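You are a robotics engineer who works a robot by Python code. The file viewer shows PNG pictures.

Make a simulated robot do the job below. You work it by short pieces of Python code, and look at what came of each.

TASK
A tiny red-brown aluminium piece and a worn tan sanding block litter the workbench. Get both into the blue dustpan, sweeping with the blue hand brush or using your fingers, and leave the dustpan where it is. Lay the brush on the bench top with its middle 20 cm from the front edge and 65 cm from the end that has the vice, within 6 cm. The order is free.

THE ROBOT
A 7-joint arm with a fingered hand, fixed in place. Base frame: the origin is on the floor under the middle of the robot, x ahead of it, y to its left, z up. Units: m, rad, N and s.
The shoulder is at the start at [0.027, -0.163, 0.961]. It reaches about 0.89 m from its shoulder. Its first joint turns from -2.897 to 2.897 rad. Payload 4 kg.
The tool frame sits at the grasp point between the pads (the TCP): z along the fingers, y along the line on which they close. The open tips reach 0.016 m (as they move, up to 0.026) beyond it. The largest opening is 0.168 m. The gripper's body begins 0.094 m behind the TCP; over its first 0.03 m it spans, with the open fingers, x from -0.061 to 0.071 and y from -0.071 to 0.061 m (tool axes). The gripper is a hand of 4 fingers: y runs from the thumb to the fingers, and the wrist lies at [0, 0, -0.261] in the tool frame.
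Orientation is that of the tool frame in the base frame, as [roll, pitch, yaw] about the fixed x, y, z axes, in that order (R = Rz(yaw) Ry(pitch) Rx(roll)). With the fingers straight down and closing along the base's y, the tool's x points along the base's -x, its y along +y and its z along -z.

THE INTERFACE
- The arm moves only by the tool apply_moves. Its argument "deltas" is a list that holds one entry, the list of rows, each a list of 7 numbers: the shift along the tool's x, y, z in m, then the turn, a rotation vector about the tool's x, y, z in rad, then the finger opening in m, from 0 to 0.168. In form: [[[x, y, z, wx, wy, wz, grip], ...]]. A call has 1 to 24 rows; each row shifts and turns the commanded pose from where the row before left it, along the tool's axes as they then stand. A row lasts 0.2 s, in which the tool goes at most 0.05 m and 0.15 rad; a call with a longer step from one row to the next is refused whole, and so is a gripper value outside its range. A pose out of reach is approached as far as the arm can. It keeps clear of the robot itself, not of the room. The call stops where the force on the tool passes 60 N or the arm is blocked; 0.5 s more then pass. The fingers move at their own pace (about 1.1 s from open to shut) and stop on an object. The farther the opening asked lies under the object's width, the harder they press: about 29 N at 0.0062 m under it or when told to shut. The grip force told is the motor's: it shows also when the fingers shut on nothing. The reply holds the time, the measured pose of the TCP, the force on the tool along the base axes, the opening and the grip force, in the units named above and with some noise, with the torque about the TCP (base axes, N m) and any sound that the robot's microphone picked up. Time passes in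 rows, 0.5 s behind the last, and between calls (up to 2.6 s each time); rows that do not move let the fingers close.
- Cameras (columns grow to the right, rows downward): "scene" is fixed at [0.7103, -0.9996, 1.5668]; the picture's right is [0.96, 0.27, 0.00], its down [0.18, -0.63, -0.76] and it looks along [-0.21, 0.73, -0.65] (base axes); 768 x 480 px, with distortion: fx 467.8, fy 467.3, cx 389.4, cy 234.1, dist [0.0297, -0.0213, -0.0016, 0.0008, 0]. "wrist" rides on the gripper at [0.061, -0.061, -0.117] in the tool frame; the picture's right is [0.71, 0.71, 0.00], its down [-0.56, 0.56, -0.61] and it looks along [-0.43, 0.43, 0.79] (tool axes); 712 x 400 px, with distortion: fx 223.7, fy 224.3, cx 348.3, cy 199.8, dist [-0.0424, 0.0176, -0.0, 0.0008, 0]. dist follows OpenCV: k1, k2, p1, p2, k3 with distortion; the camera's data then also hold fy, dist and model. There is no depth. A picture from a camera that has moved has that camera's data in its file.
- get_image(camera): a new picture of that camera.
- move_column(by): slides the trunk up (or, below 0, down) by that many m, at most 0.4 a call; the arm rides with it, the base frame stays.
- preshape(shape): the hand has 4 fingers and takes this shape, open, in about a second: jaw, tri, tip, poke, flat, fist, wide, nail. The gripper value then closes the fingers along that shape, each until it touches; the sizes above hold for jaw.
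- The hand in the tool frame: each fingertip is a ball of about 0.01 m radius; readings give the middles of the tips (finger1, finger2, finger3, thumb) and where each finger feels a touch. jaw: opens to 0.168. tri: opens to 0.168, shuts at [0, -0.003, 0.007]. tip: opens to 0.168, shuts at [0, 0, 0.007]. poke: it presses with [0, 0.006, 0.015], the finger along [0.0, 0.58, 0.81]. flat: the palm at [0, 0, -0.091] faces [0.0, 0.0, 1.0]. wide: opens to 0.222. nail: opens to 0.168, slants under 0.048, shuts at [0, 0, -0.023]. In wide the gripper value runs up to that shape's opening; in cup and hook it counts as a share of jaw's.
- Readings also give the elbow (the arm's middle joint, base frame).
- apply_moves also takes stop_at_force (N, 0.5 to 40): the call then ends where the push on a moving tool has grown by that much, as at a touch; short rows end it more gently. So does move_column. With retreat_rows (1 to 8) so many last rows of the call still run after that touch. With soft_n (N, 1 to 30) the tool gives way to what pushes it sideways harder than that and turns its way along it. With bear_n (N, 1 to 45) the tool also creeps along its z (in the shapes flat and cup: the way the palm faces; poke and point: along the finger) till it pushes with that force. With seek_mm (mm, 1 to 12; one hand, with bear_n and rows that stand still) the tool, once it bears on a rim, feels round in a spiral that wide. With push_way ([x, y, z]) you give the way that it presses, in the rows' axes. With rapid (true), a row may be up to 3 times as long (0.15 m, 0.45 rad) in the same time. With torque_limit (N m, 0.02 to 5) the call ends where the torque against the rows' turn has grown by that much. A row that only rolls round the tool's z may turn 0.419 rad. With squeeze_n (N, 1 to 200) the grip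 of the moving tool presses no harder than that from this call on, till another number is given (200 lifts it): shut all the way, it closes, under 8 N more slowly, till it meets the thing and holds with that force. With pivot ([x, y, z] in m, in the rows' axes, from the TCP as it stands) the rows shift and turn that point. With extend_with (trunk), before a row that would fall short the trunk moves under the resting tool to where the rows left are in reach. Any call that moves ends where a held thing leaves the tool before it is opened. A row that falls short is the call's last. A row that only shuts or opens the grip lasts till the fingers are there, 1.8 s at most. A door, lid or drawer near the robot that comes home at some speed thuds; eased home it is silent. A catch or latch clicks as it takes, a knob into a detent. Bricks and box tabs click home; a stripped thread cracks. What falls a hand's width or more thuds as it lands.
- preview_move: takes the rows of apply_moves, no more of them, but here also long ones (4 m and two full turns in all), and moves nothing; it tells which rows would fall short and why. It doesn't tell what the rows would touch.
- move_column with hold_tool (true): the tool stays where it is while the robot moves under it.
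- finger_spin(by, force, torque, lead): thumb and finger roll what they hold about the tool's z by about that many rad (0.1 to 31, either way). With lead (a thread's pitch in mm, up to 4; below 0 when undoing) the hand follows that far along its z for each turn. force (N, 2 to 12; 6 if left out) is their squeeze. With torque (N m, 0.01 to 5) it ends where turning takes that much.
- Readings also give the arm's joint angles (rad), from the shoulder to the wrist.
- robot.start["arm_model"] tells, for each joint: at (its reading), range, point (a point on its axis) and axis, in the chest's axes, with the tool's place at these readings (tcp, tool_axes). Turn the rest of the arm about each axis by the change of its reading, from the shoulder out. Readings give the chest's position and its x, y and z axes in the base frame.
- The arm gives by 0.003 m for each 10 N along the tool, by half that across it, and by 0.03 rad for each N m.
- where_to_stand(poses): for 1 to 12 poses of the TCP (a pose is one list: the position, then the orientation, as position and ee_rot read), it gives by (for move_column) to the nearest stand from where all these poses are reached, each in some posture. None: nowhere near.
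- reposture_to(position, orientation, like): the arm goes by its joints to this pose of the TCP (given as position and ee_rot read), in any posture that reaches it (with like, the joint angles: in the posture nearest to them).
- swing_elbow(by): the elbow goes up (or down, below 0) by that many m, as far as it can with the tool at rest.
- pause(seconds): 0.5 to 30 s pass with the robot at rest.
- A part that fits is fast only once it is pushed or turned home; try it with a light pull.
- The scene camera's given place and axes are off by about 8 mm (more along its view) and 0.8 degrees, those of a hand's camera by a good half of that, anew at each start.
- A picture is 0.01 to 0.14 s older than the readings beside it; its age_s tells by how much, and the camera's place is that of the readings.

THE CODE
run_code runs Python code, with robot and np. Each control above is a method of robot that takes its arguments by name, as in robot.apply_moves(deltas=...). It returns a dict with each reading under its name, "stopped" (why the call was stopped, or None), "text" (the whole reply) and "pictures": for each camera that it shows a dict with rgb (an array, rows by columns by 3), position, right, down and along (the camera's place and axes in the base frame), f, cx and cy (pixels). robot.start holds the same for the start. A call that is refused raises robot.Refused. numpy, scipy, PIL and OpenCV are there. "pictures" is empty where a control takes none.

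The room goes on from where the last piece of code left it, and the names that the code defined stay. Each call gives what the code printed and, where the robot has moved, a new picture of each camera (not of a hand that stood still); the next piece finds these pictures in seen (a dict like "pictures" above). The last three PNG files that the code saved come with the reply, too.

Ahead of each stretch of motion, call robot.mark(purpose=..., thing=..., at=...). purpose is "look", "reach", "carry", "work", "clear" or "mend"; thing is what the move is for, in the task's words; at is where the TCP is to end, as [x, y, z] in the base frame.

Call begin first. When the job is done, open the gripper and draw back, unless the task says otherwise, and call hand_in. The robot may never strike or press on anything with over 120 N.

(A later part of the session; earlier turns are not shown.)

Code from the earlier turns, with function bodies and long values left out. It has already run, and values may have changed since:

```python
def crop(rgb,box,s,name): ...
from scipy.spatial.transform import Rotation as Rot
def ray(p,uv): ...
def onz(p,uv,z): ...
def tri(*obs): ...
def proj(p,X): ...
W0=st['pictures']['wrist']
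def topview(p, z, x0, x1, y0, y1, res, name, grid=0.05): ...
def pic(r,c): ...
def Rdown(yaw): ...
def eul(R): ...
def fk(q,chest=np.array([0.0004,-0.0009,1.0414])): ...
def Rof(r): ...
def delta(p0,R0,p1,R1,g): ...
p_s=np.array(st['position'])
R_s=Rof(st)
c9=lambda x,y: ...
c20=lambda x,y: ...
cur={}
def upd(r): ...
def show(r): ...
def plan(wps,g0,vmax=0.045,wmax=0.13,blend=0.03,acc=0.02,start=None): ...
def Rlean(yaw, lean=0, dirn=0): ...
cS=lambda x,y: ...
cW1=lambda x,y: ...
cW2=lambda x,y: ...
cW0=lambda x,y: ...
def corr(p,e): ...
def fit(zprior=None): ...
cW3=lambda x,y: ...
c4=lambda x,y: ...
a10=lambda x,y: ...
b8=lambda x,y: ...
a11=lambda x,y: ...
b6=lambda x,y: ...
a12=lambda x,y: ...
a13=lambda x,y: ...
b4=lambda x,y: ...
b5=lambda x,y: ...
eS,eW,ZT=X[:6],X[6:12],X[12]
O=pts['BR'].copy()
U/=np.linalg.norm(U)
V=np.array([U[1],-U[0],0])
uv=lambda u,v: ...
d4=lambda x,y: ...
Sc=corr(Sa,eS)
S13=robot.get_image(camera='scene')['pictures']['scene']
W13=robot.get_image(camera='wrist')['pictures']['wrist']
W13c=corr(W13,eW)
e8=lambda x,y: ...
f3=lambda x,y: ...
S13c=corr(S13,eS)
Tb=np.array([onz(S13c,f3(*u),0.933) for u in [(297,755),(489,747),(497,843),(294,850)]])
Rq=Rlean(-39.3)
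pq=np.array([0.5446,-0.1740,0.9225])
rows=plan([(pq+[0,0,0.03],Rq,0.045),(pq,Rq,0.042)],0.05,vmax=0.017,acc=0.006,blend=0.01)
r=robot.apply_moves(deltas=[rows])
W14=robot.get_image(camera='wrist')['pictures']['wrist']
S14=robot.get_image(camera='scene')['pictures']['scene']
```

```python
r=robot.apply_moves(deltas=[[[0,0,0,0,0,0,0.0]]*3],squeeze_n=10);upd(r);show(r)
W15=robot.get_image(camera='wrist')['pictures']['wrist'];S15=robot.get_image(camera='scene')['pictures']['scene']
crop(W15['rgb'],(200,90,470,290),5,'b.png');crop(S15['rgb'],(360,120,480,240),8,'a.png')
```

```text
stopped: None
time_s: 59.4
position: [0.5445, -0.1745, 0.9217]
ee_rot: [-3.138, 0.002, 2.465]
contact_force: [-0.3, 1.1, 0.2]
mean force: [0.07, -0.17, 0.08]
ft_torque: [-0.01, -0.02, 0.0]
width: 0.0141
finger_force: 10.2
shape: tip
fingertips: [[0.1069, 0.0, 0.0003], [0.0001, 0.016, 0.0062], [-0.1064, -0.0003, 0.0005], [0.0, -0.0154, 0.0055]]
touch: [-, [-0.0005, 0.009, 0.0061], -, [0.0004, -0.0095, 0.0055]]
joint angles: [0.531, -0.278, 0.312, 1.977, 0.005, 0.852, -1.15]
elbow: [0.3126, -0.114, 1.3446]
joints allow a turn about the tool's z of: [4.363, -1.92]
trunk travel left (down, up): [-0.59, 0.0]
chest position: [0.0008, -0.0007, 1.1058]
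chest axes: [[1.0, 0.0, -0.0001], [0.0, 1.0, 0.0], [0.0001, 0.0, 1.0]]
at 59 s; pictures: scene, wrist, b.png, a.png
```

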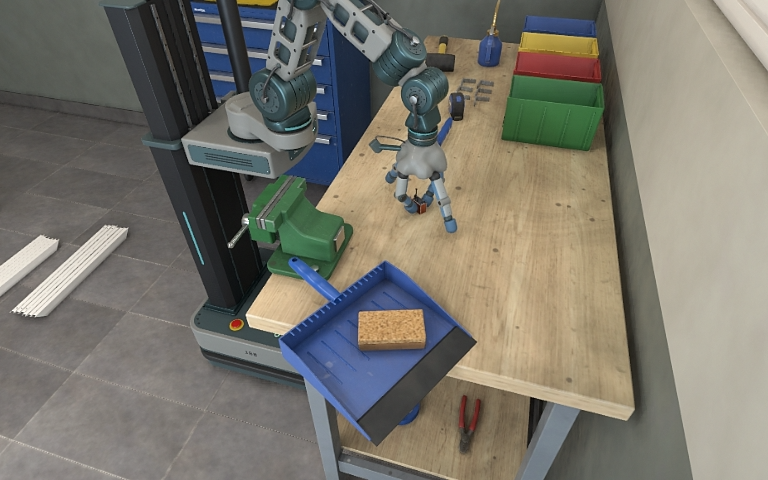

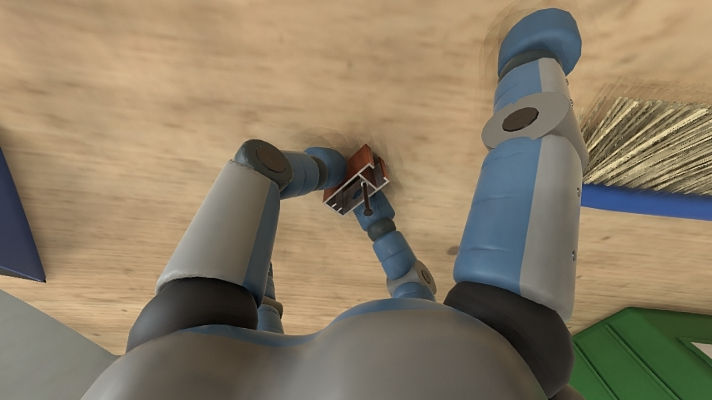

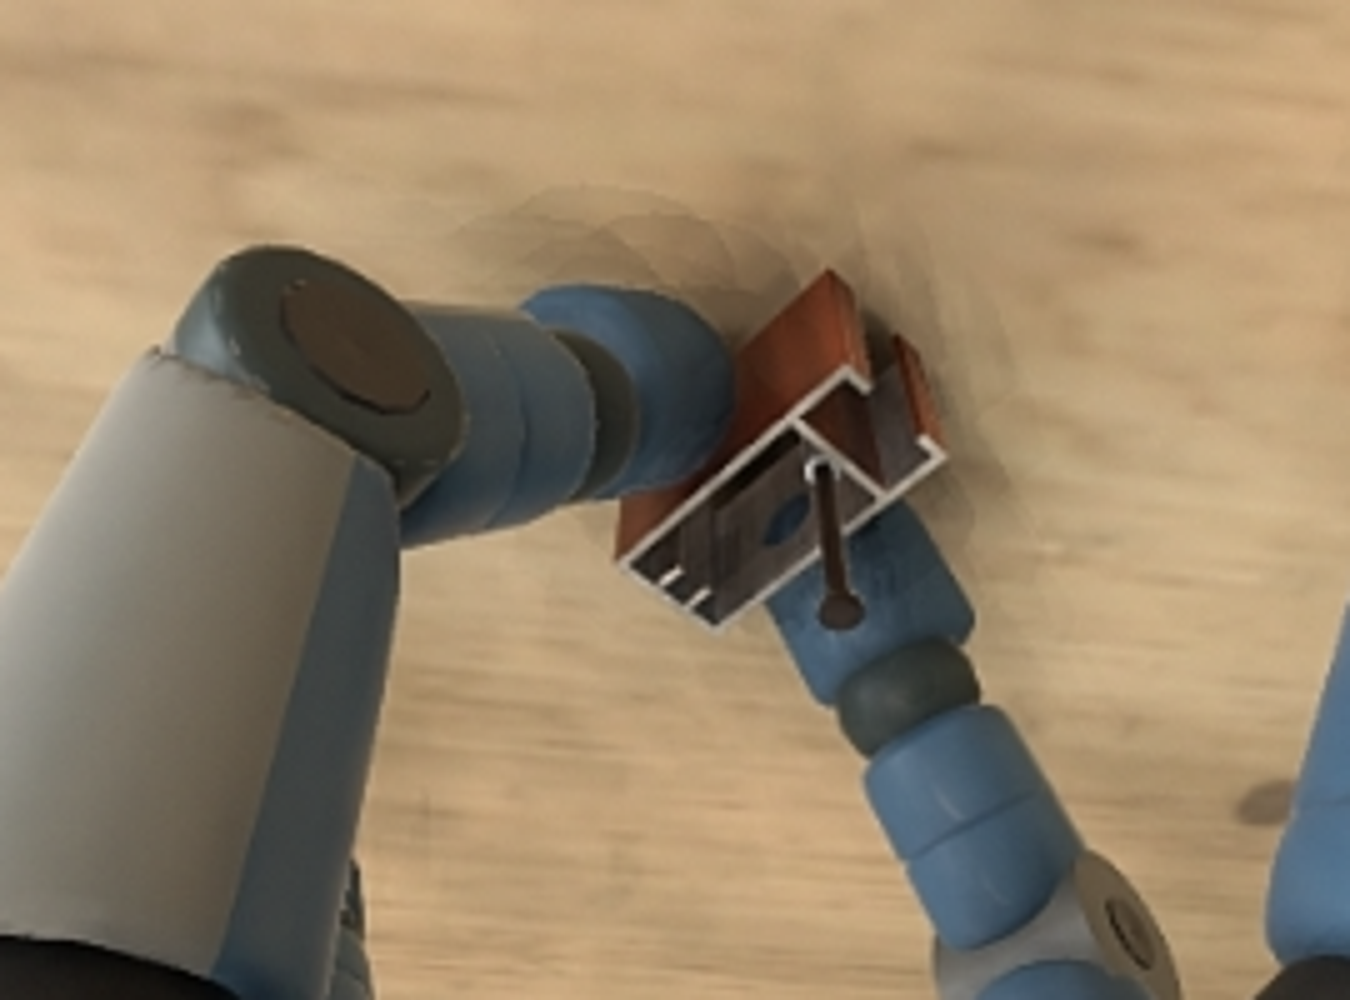

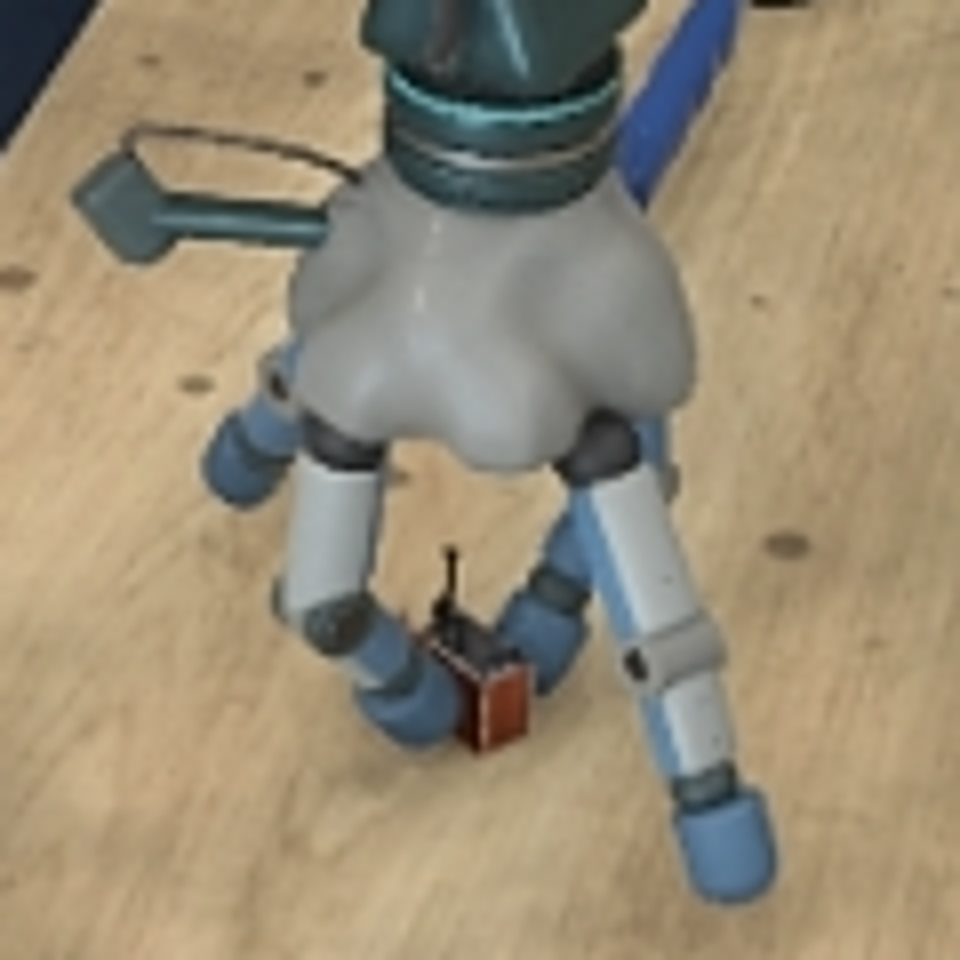

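```python
zq=cur['p'][2]
c=uv(0.060,0.046);Rc=Rlean(-71.5);print(c)
robot.mark(purpose='carry',thing='red-brown aluminium piece',at=[round(c[0],3),round(c[1],3),0.927])
rows=plan([(cur['p']+[0,-0.01,0.065],cur['R'],0),([0.56,-0.37,1.0],Rlean(-62),0),([c[0],c[1],0.985],Rc,0)],0,vmax=0.038,acc=0.01,blend=0.03)
pv=robot.preview_move(deltas=[rows]);print(len(rows),pv['text'])
if 'every row is in reach' in pv['text']:
    r=robot.apply_moves(deltas=[rows]);upd(r);show(r)
    S16=robot.get_image(camera='scene')['pictures']['scene'];W16=robot.get_image(camera='wrist')['pictures']['wrist']
    crop(S16['rgb'],(290,180,490,400),5,'a.png');crop(W16['rgb'],(0,0,712,400),2,'b.png')
```

```text
[ 0.56785537 -0.47004388  0.90249549]
13 every row is in reach
fingertips at the last pose, as now bent (base frame): [[0.533, -0.368, 0.984], [0.582, -0.464, 0.978], [0.6, -0.571, 0.983], [0.552, -0.474, 0.978]]
stopped: None
time_s: 62.5
position: [0.5652, -0.469, 0.9831]
ee_rot: [3.141, -0.005, 1.885]
contact_force: [0.3, -0.2, 0.3]
ft_torque: [-0.02, -0.02, 0.0]
width: 0.0141
finger_force: 10.2
shape: tip
fingertips: [[0.0967, -0.0003, 0.0054], [0.0001, 0.016, 0.0062], [-0.0974, 0.001, 0.005], [0.0, -0.0154, 0.0055]]
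touch: [-, [0.0002, 0.0107, 0.0052], -, [-0.0003, -0.008, 0.006]]
joint angles: [0.733, 0.033, 0.972, 0.651, -0.086, 1.522, -0.998]
elbow: [0.3528, -0.2758, 1.2279]
joints allow a turn about the tool's z of: [4.363, -2.269]
trunk travel left (down, up): [-0.59, 0.0]
chest position: [0.0004, -0.001, 1.1058]
chest axes: [[1.0, 0.0, 0.0003], [0.0, 1.0, 0.0002], [-0.0003, -0.0002, 1.0]]
at 62 s; pictures: scene, wrist, a.png, b.png
```

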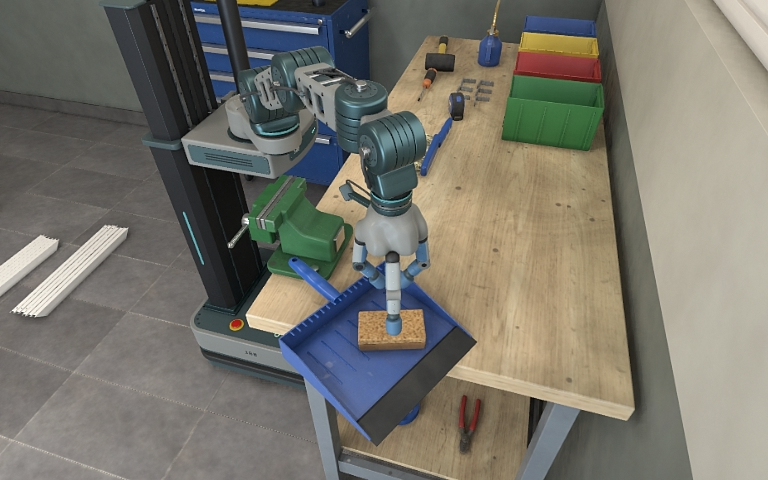

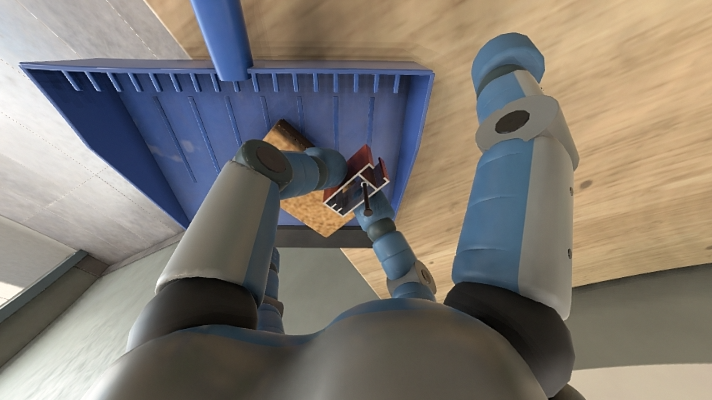

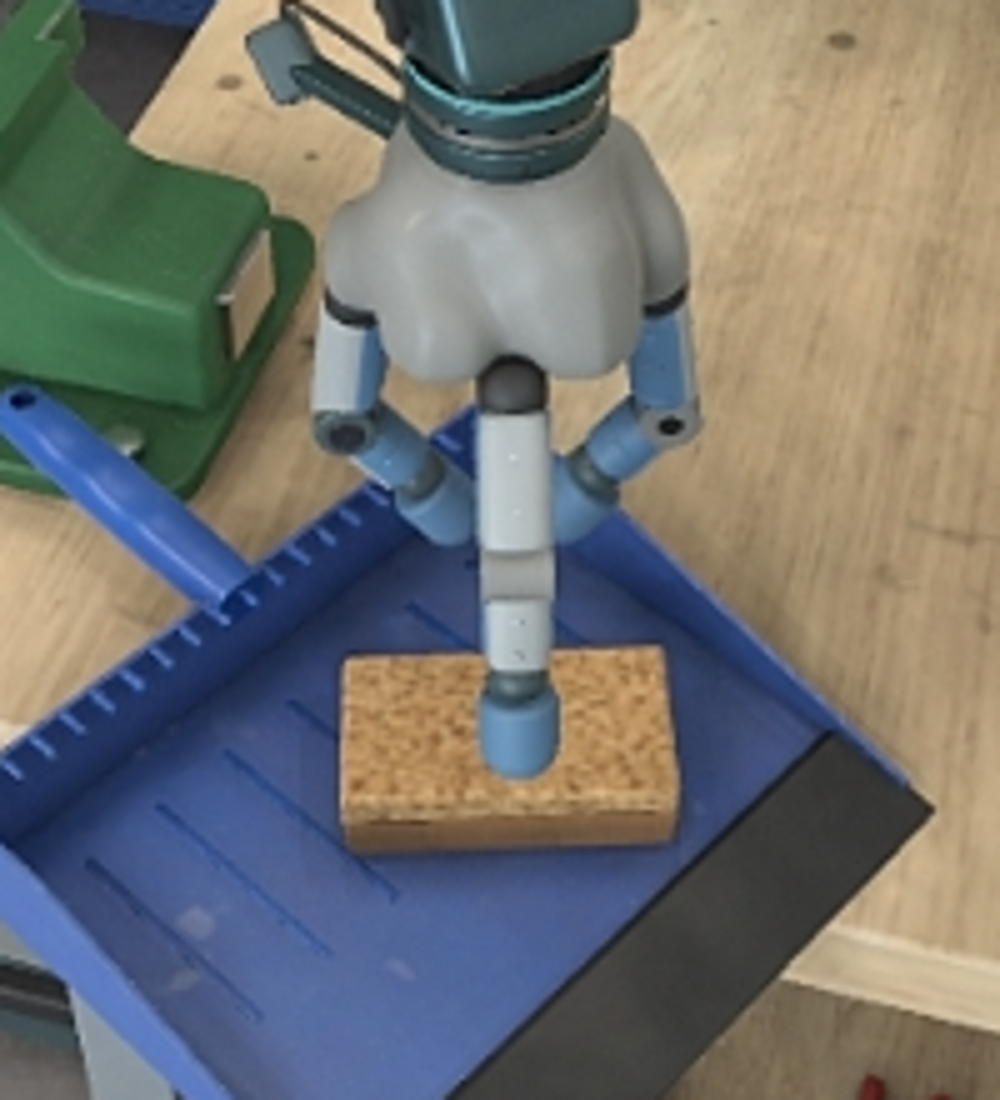

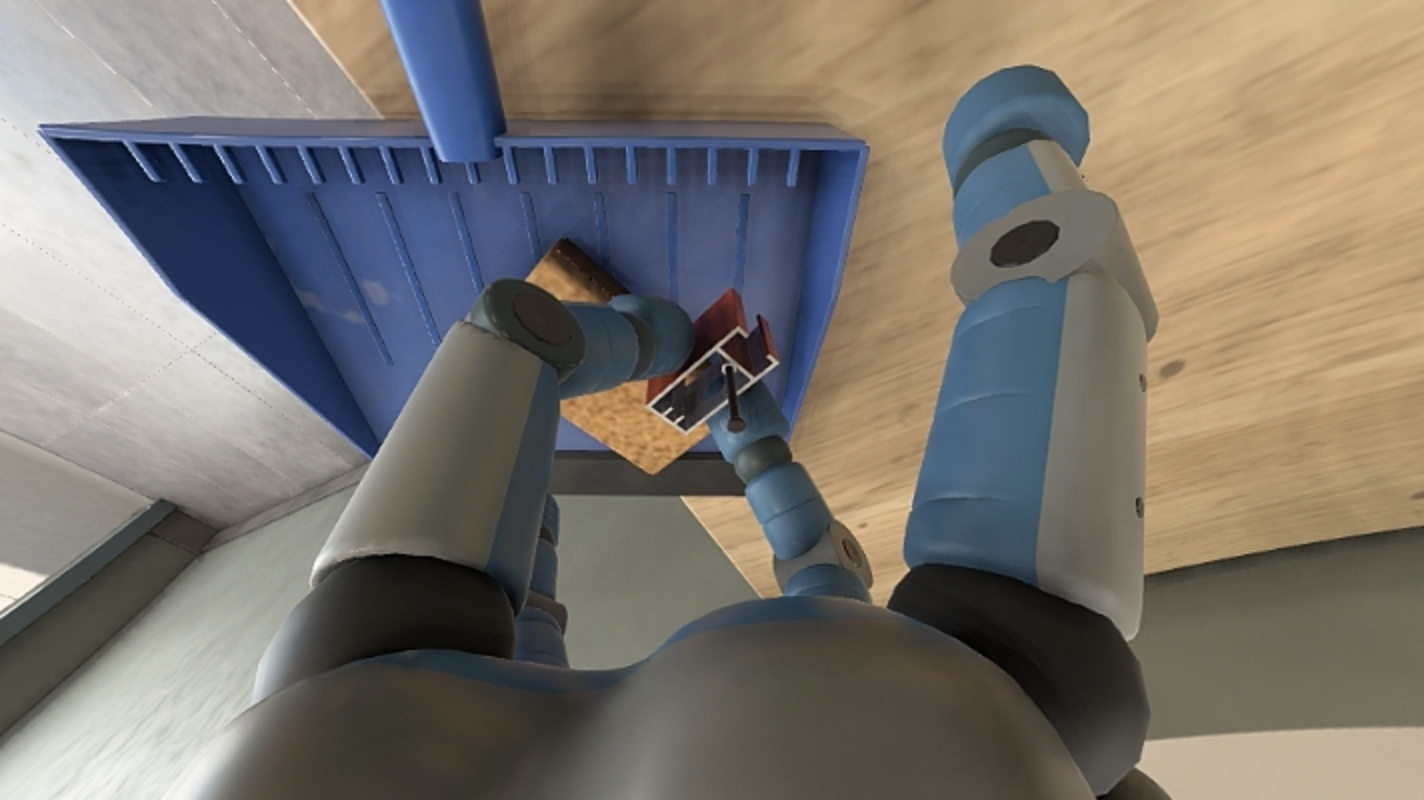

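```python
W16c=corr(W16,eW);S16c=corr(S16,eS);W0c=corr(W0,eW);g5=lambda x,y:(290+x/5-.5,180+y/5-.5)
loc=lambda x:np.array([(x-O)@U,(x-O)@V,x[2]]).round(4)
x,e=tri((Sc,c4(662,403)),(W16c,cW2(868,142)));print('corner top',loc(x),e)
x,e=tri((Sc,c4(236,718)),(W16c,cW2(38,127)));print('corner top L',loc(x),e)
x,e=tri((Sc,c4(752,462)),(W16c,cW2(836,300)));print('knee',loc(x),e)
print('tooth',loc(onz(W16c,cW2(791,185),0.947)),loc(onz(W16c,cW2(752,185),0.947)))
x,e=tri((S16c,g5(347,433)),(W16c,cW2(543,318)));print('pinch knuckle',cur['R'].T@(x-cur['p']),e)
x,e=tri((Sc,(100+352/4-.5,393/4-.5)),(W0c,(190,122)));print('open knuckle',R_s.T@(x-p_s),e)
x,e=tri((S16c,g5(343,655)),(W16c,cW2(560,250)));print('blk corner',loc(x),e)
print('blk bottom',loc(onz(W16c,cW2(563,237),0.904)),[loc(onz(S16c,g5(*u),0.904)) for u in [(348,856),(672,843)]])
x,e=tri((S16c,g5(681,795)),(W16c,cW2(654,475)));print('blk far top',loc(x),e)
W15c=corr(W15,eW);h5=lambda x,y:(200+x/5-.5,90+y/5-.5)
R15=Rot.from_euler('xyz',[-3.138,0.002,2.465]).as_matrix();p15=np.array([0.5445,-0.1745,0.9217])
print([(R15.T@(onz(W15c,h5(*u),0.924)-p15)).round(4) for u in [(615,562),(848,367),(945,457),(716,632)]])
```

```text
corner top [-0.0042 -0.0046  0.9465] [0.0003, 0.0003]
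corner top L [-0.0092  0.2386  0.9462] [0.0008, 0.0008]
knee [ 0.0494 -0.0058  0.943 ] [0.0003, 0.0003]
tooth [0.0079 0.0171 0.947 ] [0.0079 0.0294 0.947 ]
pinch knuckle [ 0.001396   -0.05204488 -0.02892423] [0.0016, 0.0016]
open knuckle [ 0.0041438  -0.07392492 -0.0461562 ] [0.0048, 0.0048]
blk corner [0.0329 0.1016 0.9272] [0.0024, 0.0024]
blk bottom [0.0368 0.1046 0.904 ] [array([0.0783, 0.1497, 0.904 ]), array([0.1546, 0.0739, 0.904 ])]
blk far top [0.1562 0.072  0.9308] [0.0008, 0.0008]
[array([-0.0177, -0.0052, -0.0022]), array([ 0.0223, -0.0051, -0.0023]), array([ 0.0225,  0.0121, -0.0024]), array([-0.0171,  0.0124, -0.0023])]
at 62 s; pictures: none, as the robot has not moved
```

```python
def seg(a,b,r,n=8): return [np.r_[np.array(a)+(np.array(b)-np.array(a))*t,r] for t in np.linspace(0,1,n)]
def hand(pr,sr,sz):
    o=[]
    kn=0.054+(pr-0.016)*0.55;kz=-0.029-(pr-0.016)*0.3
    for s in (1,-1):
        o+=seg([0,s*pr,0.006],[0,s*(pr+0.011),-0.004],0.0115,3)+seg([0,s*pr,0.006],[0,s*kn,kz],0.0095)+seg([0,s*kn,kz],[0,s*0.047,-0.09],0.012)
        ks=0.078+(sr-0.094)*0.5
        o+=seg([s*sr,0,sz],[s*(sr-0.004),0,sz-0.012],0.012,3)+seg([s*sr,0,sz],[s*ks,0,-0.046+(sz-0.007)*0.5],0.0095)+seg([s*ks,0,-0.046+(sz-0.007)*0.5],[s*0.047,0,-0.095],0.012)
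    return np.array(o)
HS=np.concatenate([hand(0.016,0.094,0.007),hand(0.026,0.097,0.005),hand(0.026,0.124,-0.012)])
PC=np.array([[x,y,z] for x in (-0.0175,0.0225) for y in (-0.009,0.009) for z in (0.0222,-0.002)])
def boxd(P,c,h): 
    q=np.abs(P-c)-h;return np.linalg.norm(np.maximum(q,0),axis=1)+np.minimum(q.max(1),0)
def dists(P):
    L=np.stack([(P-O)@U,(P-O)@V,P[:,2]],1)
    back=np.minimum(boxd(L,[-0.003,0.118,0.923],[0.003,0.123,0.0235]),boxd(L,[0.002,0.118,0.944],[0.006,0.105,0.0025]))
    top=np.where(L[:,0]<0.05,0.9465,0.9465-(L[:,0]-0.05)*0.28)
    side=np.linalg.norm(np.stack([np.maximum(np.abs(L[:,1]+0.003)-0.003,0),np.maximum(L[:,2]-top,0),np.maximum(-0.005-L[:,0],0)],1),axis=1)
    Lb=np.stack([((L[:,0]-0.0956)-(L[:,1]-0.0886))*.7071,((L[:,0]-0.0956)+(L[:,1]-0.0886))*.7071,L[:,2]],1)
    blk=boxd(Lb,[0,0,0.919],[0.055,0.0315,0.015])
    inside=(L[:,0]>0)&(L[:,1]>0)
    flo=L[:,2]-np.where(inside,0.904,0.8995)
    return np.minimum(back,side),blk,flo
def pose(x):
    u,v,z,yaw,lean=x;c=uv(u,v);return np.array([c[0],c[1],z]),Rlean(yaw,lean,yaw)
def score(x,full=False):
    p,R=pose(x);w,b,f=[1,1,1];wp=bp=1
    for dz in (0,0.015,0.03,0.045):
        P=p+[0,0,dz]+HS[:,:3]@R.T;a1,a2,a3=dists(P)
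        w=min(w,(a1-HS[:,3]).min());b=min(b,(a2-HS[:,3]).min());f=min(f,(a3-HS[:,3]).min())
        a1,a2,a3=dists(p+[0,0,dz]+PC@R.T);wp=min(wp,a1.min());bp=min(bp,a2.min())
        if dz==0: drop=a3.min()
    if full: return dict(wall=w,blk=b,floor=f,pwall=wp,pblk=bp,drop=drop)
    return -min(w-0.002,b+0.001,f,wp,bp+0.002)+0.25*abs(drop)
from scipy.optimize import differential_evolution
res=differential_evolution(score,[(0.03,0.09),(0.025,0.08),(0.925,0.95),(-100,-40),(0,14)],seed=1,maxiter=60,popsize=14,tol=1e-4,polish=False)
print(res.x.round(4),{k:round(v,4) for k,v in score(res.x,True).items()})
for x in [(0.056,0.047,0.937,-71.5,10),(0.054,0.046,0.939,-71.5,10),(0.062,0.046,0.927,-71.5,0)]: print(x,{k:round(float(v),4) for k,v in score(x,True).items()})
```

```text
[ 6.42000e-02  3.33000e-02  9.46000e-01 -9.12842e+01  9.28910e+00] {'wall': np.float64(0.0111), 'blk': np.float64(0.0082), 'floor': np.float64(0.0124), 'pwall': np.float64(0.0092), 'pblk': np.float64(0.0071), 'drop': np.float64(0.0164)}
(0.056, 0.047, 0.937, -71.5, 10) {'wall': -0.0013, 'blk': 0.0013, 'floor': 0.0023, 'pwall': 0.0247, 'pblk': 0.0048, 'drop': 0.0072}
(0.054, 0.046, 0.939, -71.5, 10) {'wall': 0.0002, 'blk': 0.0027, 'floor': 0.0043, 'pwall': 0.0237, 'pblk': 0.0069, 'drop': 0.0092}
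(0.062, 0.046, 0.927, -71.5, 0) {'wall': -0.0005, 'blk': -0.0074, 'floor': 0.004, 'pwall': 0.0237, 'pblk': 0.0049, 'drop': 0.0008}
at 62 s; pictures: none, as the robot has not moved
```

```python
def pose(x):
    u,v,z,yaw,lean,l2=x;c=uv(u,v);R=Rlean(yaw,lean,yaw)@Rot.from_rotvec([np.radians(l2),0,0]).as_matrix();return np.array([c[0],c[1],z]),R
sol={}
for dmax in (0.002,0.006,0.010):
    def sc(x):
        s=score(x,True);return -min(s['wall']-0.002,s['blk']+0.001,s['floor']+0.002,s['pwall'],s['pblk']+0.002)+2*max(0,s['drop']-dmax)+2*max(0,-s['drop'])
    for yr in ((-130,-72),(-72,-10)):
        res=differential_evolution(sc,[(0.025,0.10),(0.02,0.09),(0.925,0.95),yr,(-3,14),(-15,15)],seed=2,maxiter=70,popsize=12,tol=1e-4,polish=False)
        sol[dmax,yr]=res.x
        print(dmax,res.x.round(4).tolist(),{k:round(float(v),4) for k,v in score(res.x,True).items()})
```

```text
0.002 [0.0732, 0.044, 0.9298, -72.0076, -2.9179, 11.291] {'wall': 0.0028, 'blk': -0.0007, 'floor': 0.0021, 'pwall': 0.0215, 'pblk': -0.0017, 'drop': 0.0014}
0.002 [0.0456, 0.0638, 0.9332, -63.5867, 9.7238, 14.7589] {'wall': 0.0032, 'blk': 0.0002, 'floor': -0.0008, 'pwall': 0.0138, 'pblk': -0.0008, 'drop': 0.002}
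0.006 [0.0679, 0.0393, 0.9368, -72.754, 10.1405, -7.4797] {'wall': 0.0057, 'blk': 0.0027, 'floor': 0.0019, 'pwall': 0.0169, 'pblk': 0.0017, 'drop': 0.006}
0.006 [0.0342, 0.0519, 0.9375, -32.6439, 10.8854, -13.4603] {'wall': 0.0056, 'blk': 0.0026, 'floor': 0.0016, 'pwall': 0.0036, 'pblk': 0.0187, 'drop': 0.006}
0.01 [0.0602, 0.0405, 0.9416, -84.3467, 10.8843, 14.9751] {'wall': 0.0099, 'blk': 0.0067, 'floor': 0.0057, 'pwall': 0.017, 'pblk': 0.0057, 'drop': 0.01}
0.01 [0.0484, 0.0528, 0.9407, -53.0284, 10.8795, -4.5529] {'wall': 0.0086, 'blk': 0.0056, 'floor': 0.0046, 'pwall': 0.0167, 'pblk': 0.0046, 'drop': 0.01}
at 62 s; pictures: none, as the robot has not moved
```

```python
def sc(x):
    s=score(list(x)+[0],True);return -min(s['wall']-0.002,s['blk']+0.001,s['floor']+0.002,s['pwall'],s['pblk']+0.002)+2*max(0,s['drop']-0.0095)
res=differential_evolution(sc,[(0.03,0.08),(0.03,0.08),(0.93,0.95),(-72,-40),(6,14)],seed=3,maxiter=80,popsize=12,tol=1e-4,polish=False)
xs=list(res.x)+[0];print(np.round(xs,4),{k:round(float(v),4) for k,v in score(xs,True).items()})
pd,Rd=pose(xs);ph=pd.copy();ph[2]=0.984
pm=pd.copy();pm[2]=0.958
rows=plan([(ph,Rd,0)],0,vmax=0.02,wmax=0.075,acc=0.01)+plan([(pm,Rd,0)],0,vmax=0.008,acc=0.005,start=(ph,Rd))
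H0=np.concatenate([hand(0.016,0.094,0.007),hand(0.016,0.097,0.005)])
pp,RR=cur['p'].copy(),cur['R'].copy();mins=[]
for w in rows:
    pp=pp+RR@np.array(w[:3]);RR=RR@Rot.from_rotvec(w[3:6]).as_matrix()
    a=dists(pp+H0[:,:3]@RR.T);mins.append([round(float((k-H0[:,3]).min()),4) for k in a])
print(mins)
pv=robot.preview_move(deltas=[rows]);print(len(rows),pv['text'])
if 'every row is in reach' in pv['text'] and np.min(mins)>0.004:
    robot.mark(purpose='carry',thing='red-brown aluminium piece',at=pd.round(3).tolist())
    r=robot.apply_moves(deltas=[rows]);upd(r);show(r);print('error',(cur['p']-pm).round(4),Rot.from_matrix(Rd.T@cur['R']).as_rotvec().round(3))
    S17=robot.get_image(camera='scene')['pictures']['scene'];W17=robot.get_image(camera='wrist')['pictures']['wrist']
    crop(S17['rgb'],(290,180,490,400),5,'a.png');crop(W17['rgb'],(0,0,712,400),2,'b.png')
```

```text
[ 4.96000e-02  5.29000e-02  9.39500e-01 -5.90475e+01  1.08381e+01
  0.00000e+00] {'wall': 0.0075, 'blk': 0.0045, 'floor': 0.0035, 'pwall': 0.0183, 'pblk': 0.0035, 'drop': 0.0095}
[[0.0191, 0.0323, 0.0617], [0.0147, 0.0371, 0.0586], [0.0124, 0.0379, 0.0543], [0.0123, 0.0378, 0.05], [0.0126, 0.0377, 0.0479], [0.0109, 0.0343, 0.0441], [0.0092, 0.029, 0.038], [0.0085, 0.024, 0.0319], [0.0078, 0.0194, 0.0258], [0.0075, 0.0168, 0.0219]]
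10 every row is in reach
fingertips at the last pose, as now bent (base frame): [[0.508, -0.391, 0.936], [0.571, -0.465, 0.953], [0.607, -0.555, 0.973], [0.545, -0.481, 0.953]]
stopped: None
time_s: 64.7
position: [0.5568, -0.4715, 0.9594]
ee_rot: [-3.138, 0.192, 2.114]
contact_force: [0.8, 0.3, -0.1]
ft_torque: [0.01, 0.03, 0.01]
width: 0.0141
finger_force: 10.1
shape: tip
fingertips: [[0.0967, -0.0003, 0.0054], [0.0001, 0.016, 0.0062], [-0.0974, 0.001, 0.005], [0.0, -0.0154, 0.0055]]
touch: [-, [-0.0002, 0.0099, 0.0061], -, [0.0003, -0.0074, 0.0048]]
joint angles: [0.735, -0.012, 0.677, 1.276, 0.112, 1.004, -1.365]
elbow: [0.3247, -0.2394, 1.2877]
joints allow a turn about the tool's z of: [4.363, -1.571]
trunk travel left (down, up): [-0.59, 0.0]
chest position: [0.0008, -0.0009, 1.1058]
chest axes: [[1.0, 0.0, -0.0001], [0.0, 1.0, 0.0002], [0.0001, -0.0002, 1.0]]
error [0.0013 0.0001 0.0014] [ 0.003 -0.003 -0.003]
at 65 s; pictures: scene, wrist, a.png, b.png
```

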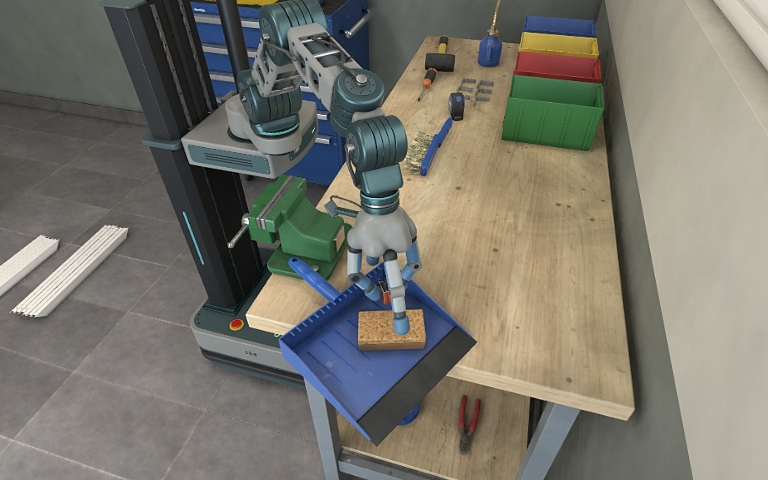

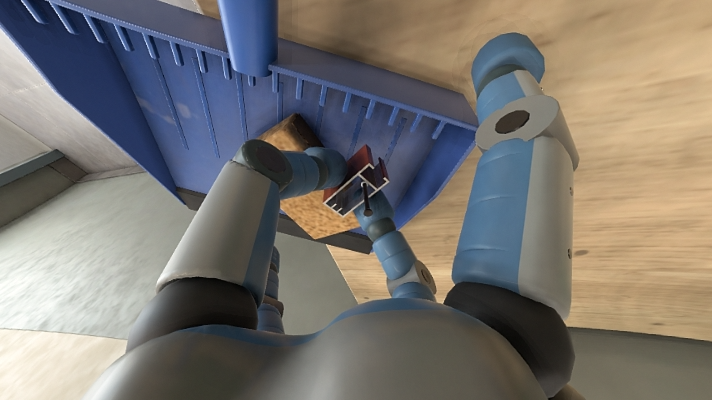

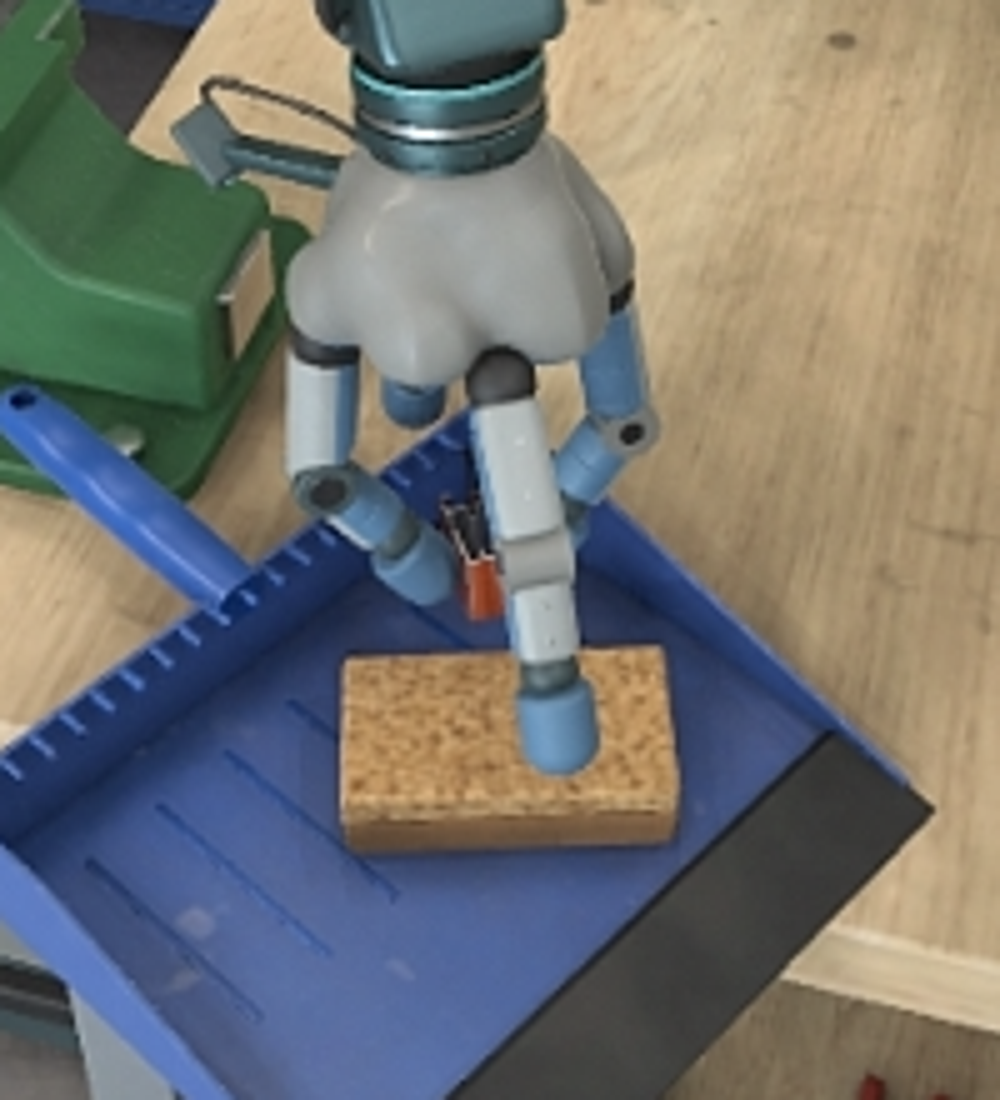

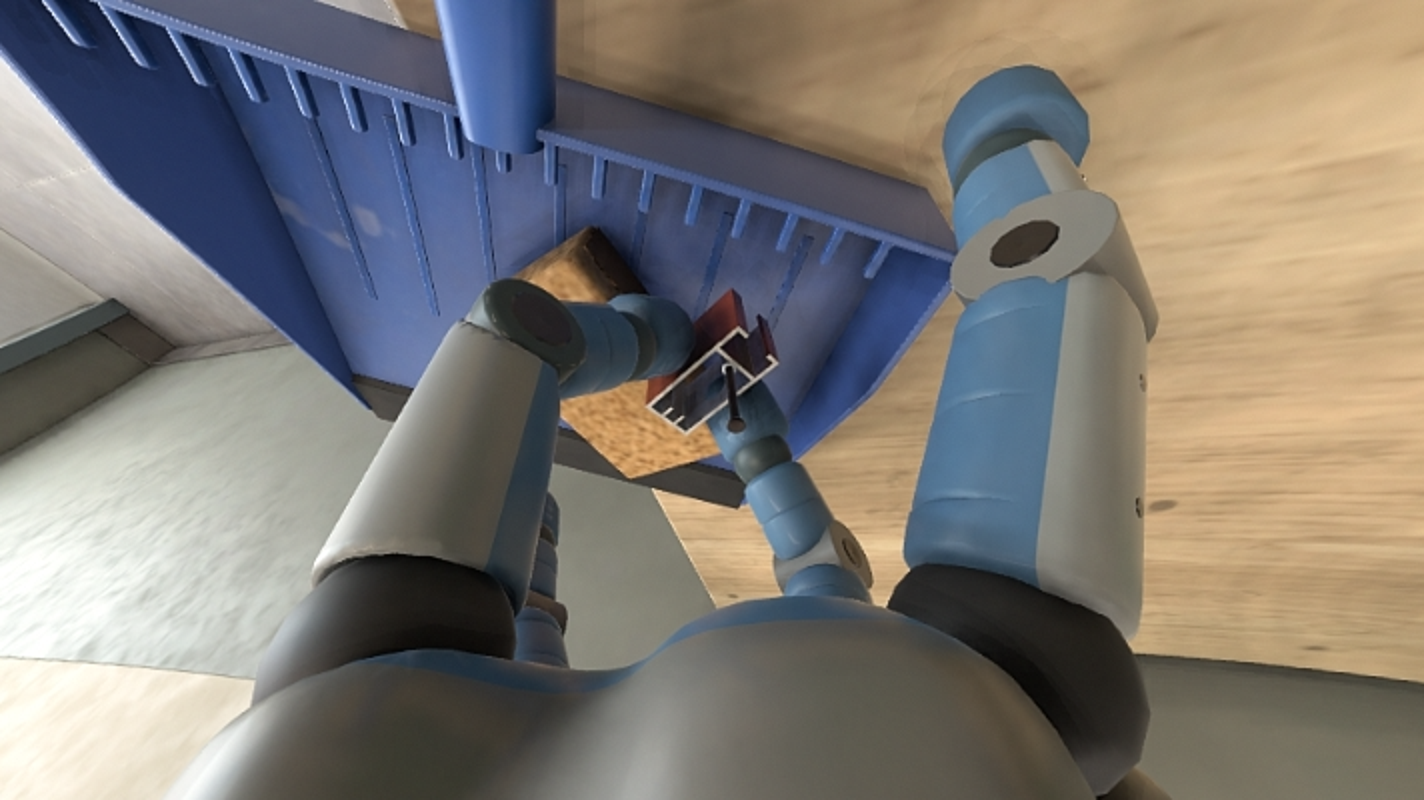

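```python
pf=pd.copy();pf[2]=0.9378
fin=plan([(pf,cur['R'],0)],0,vmax=0.004,acc=0.003)
r=robot.apply_moves(deltas=[fin],stop_at_force=2.0);upd(r);show(r)
S18=robot.get_image(camera='scene')['pictures']['scene'];W18=robot.get_image(camera='wrist')['pictures']['wrist']
crop(S18['rgb'],(290,180,490,400),5,'a.png');crop(W18['rgb'],(0,0,712,400),2,'b.png')
```

```text
stopped: None
time_s: 66.3
position: [0.5553, -0.4714, 0.937]
ee_rot: [-3.14, 0.192, 2.114]
contact_force: [-0.1, -0.2, -0.8]
ft_torque: [0.01, 0.02, 0.02]
width: 0.0141
finger_force: 10.6
shape: tip
fingertips: [[0.0967, -0.0003, 0.0054], [0.0001, 0.016, 0.0062], [-0.0974, 0.001, 0.005], [0.0, -0.0154, 0.0055]]
touch: [-, [-0.0003, 0.0101, 0.0065], -, [0.0001, -0.0079, 0.0066]]
joint angles: [0.735, -0.01, 0.696, 1.318, 0.101, 0.942, -1.354]
elbow: [0.3304, -0.2401, 1.2854]
joints allow a turn about the tool's z of: [4.363, -1.745]
trunk travel left (down, up): [-0.59, 0.0]
chest position: [0.0008, -0.0008, 1.1058]
chest axes: [[1.0, 0.0, -0.0001], [0.0, 1.0, 0.0001], [0.0001, -0.0001, 1.0]]
at 66 s; pictures: scene, wrist, a.png, b.png
```

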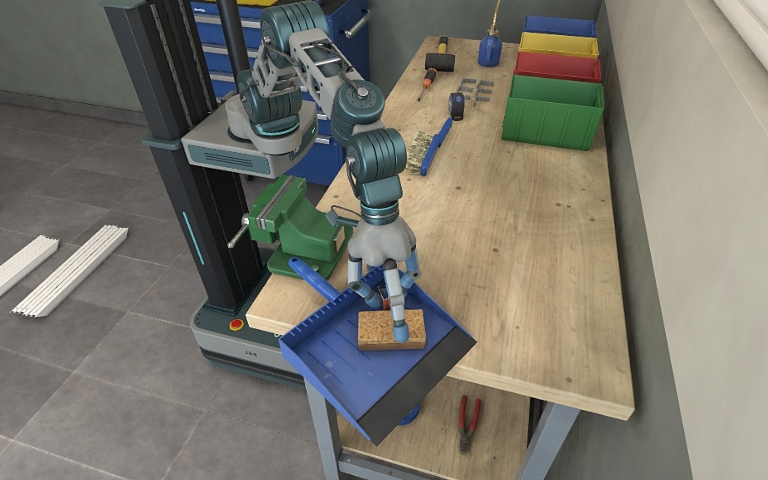

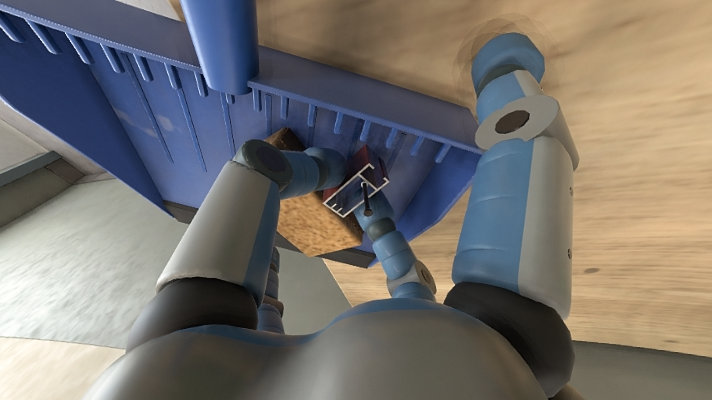

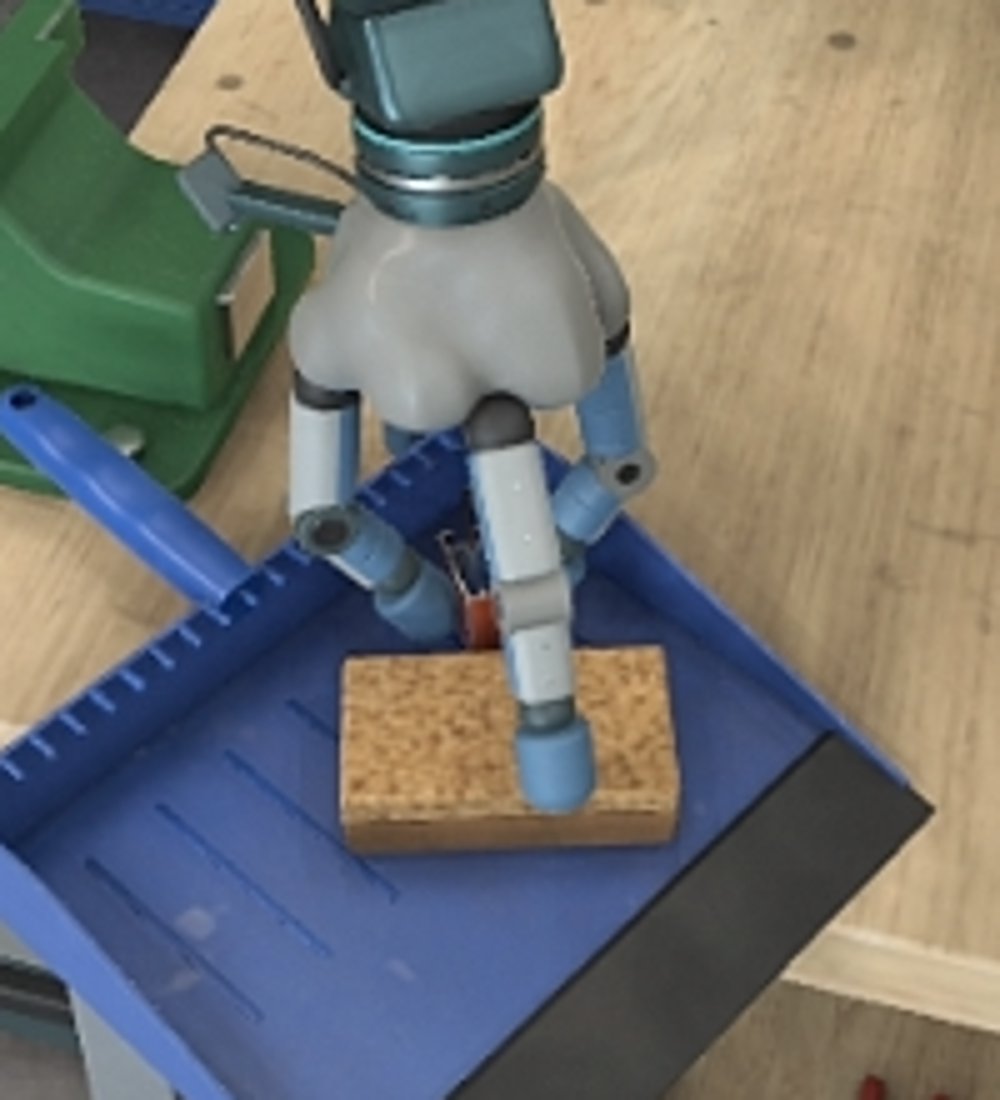

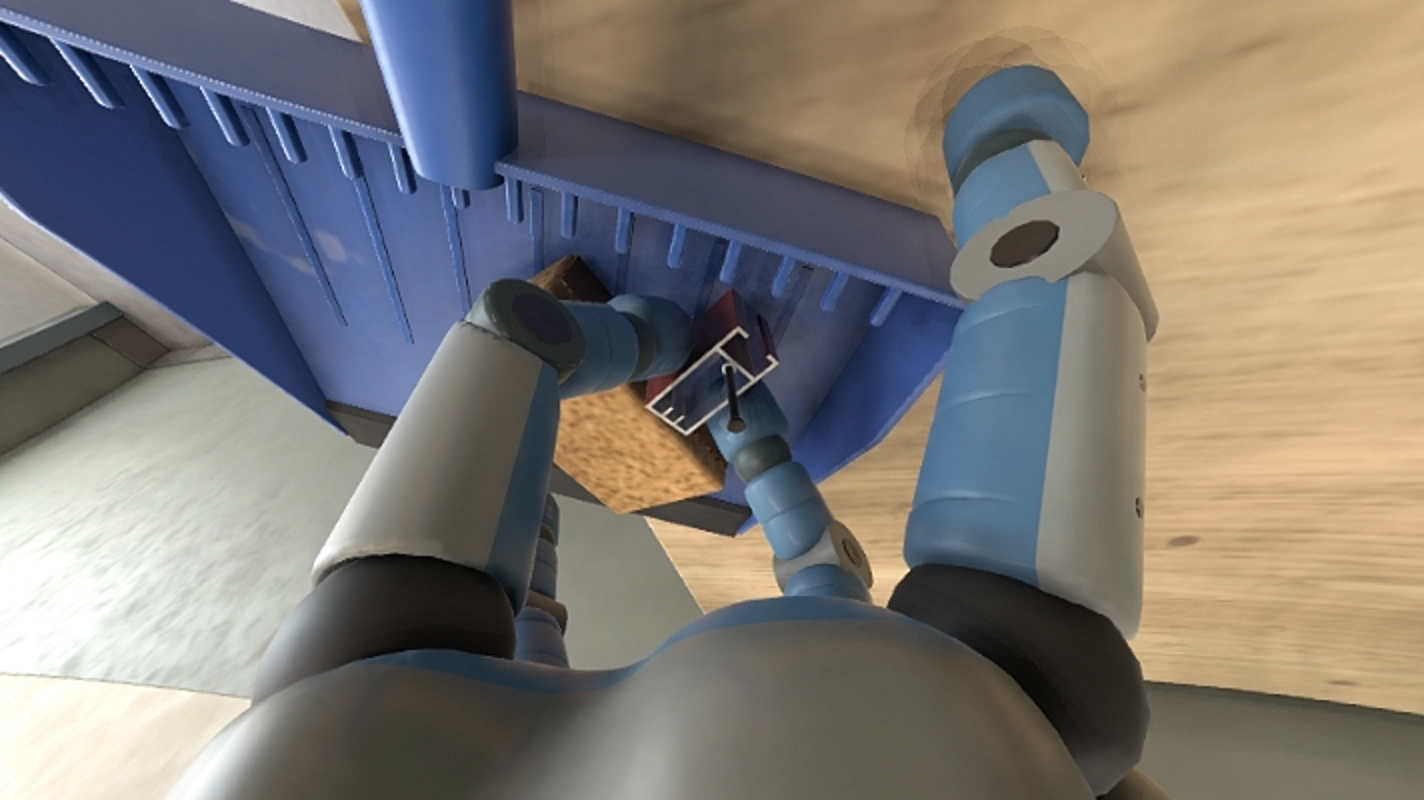

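```python
robot.mark(purpose='clear',thing='red-brown aluminium piece',at=[0.53,-0.36,1.08])
r=robot.apply_moves(deltas=[[[0,0,0,0,0,0,0.031]]*2]);upd(r);show(r)
S19=robot.get_image(camera='scene')['pictures']['scene'];W19=robot.get_image(camera='wrist')['pictures']['wrist']
crop(S19['rgb'],(290,180,490,400),5,'a.png');crop(W19['rgb'],(200,60,500,280),4,'b.png')
```

```text
stopped: None
time_s: 67.7
position: [0.5552, -0.4716, 0.9368]
ee_rot: [-3.14, 0.192, 2.114]
contact_force: [0.0, -0.2, 0.7]
mean force: [0.16, 0.03, 0.1]
ft_torque: [0.03, 0.01, 0.02]
width: 0.0322
finger_force: 0.0
shape: tip
fingertips: [[0.1233, 0.0009, -0.012], [-0.0004, 0.0239, 0.006], [-0.1242, -0.0001, -0.0125], [0.0001, -0.0255, 0.0056]]
joint angles: [0.735, -0.01, 0.698, 1.316, 0.101, 0.942, -1.354]
elbow: [0.3304, -0.2401, 1.2854]
joints allow a turn about the tool's z of: [4.363, -1.745]
trunk travel left (down, up): [-0.59, 0.0]
chest position: [0.0007, -0.0008, 1.1058]
chest axes: [[1.0, 0.0, 0.0], [0.0, 1.0, 0.0001], [0.0, -0.0001, 1.0]]
at 68 s; pictures: scene, wrist, a.png, b.png
```

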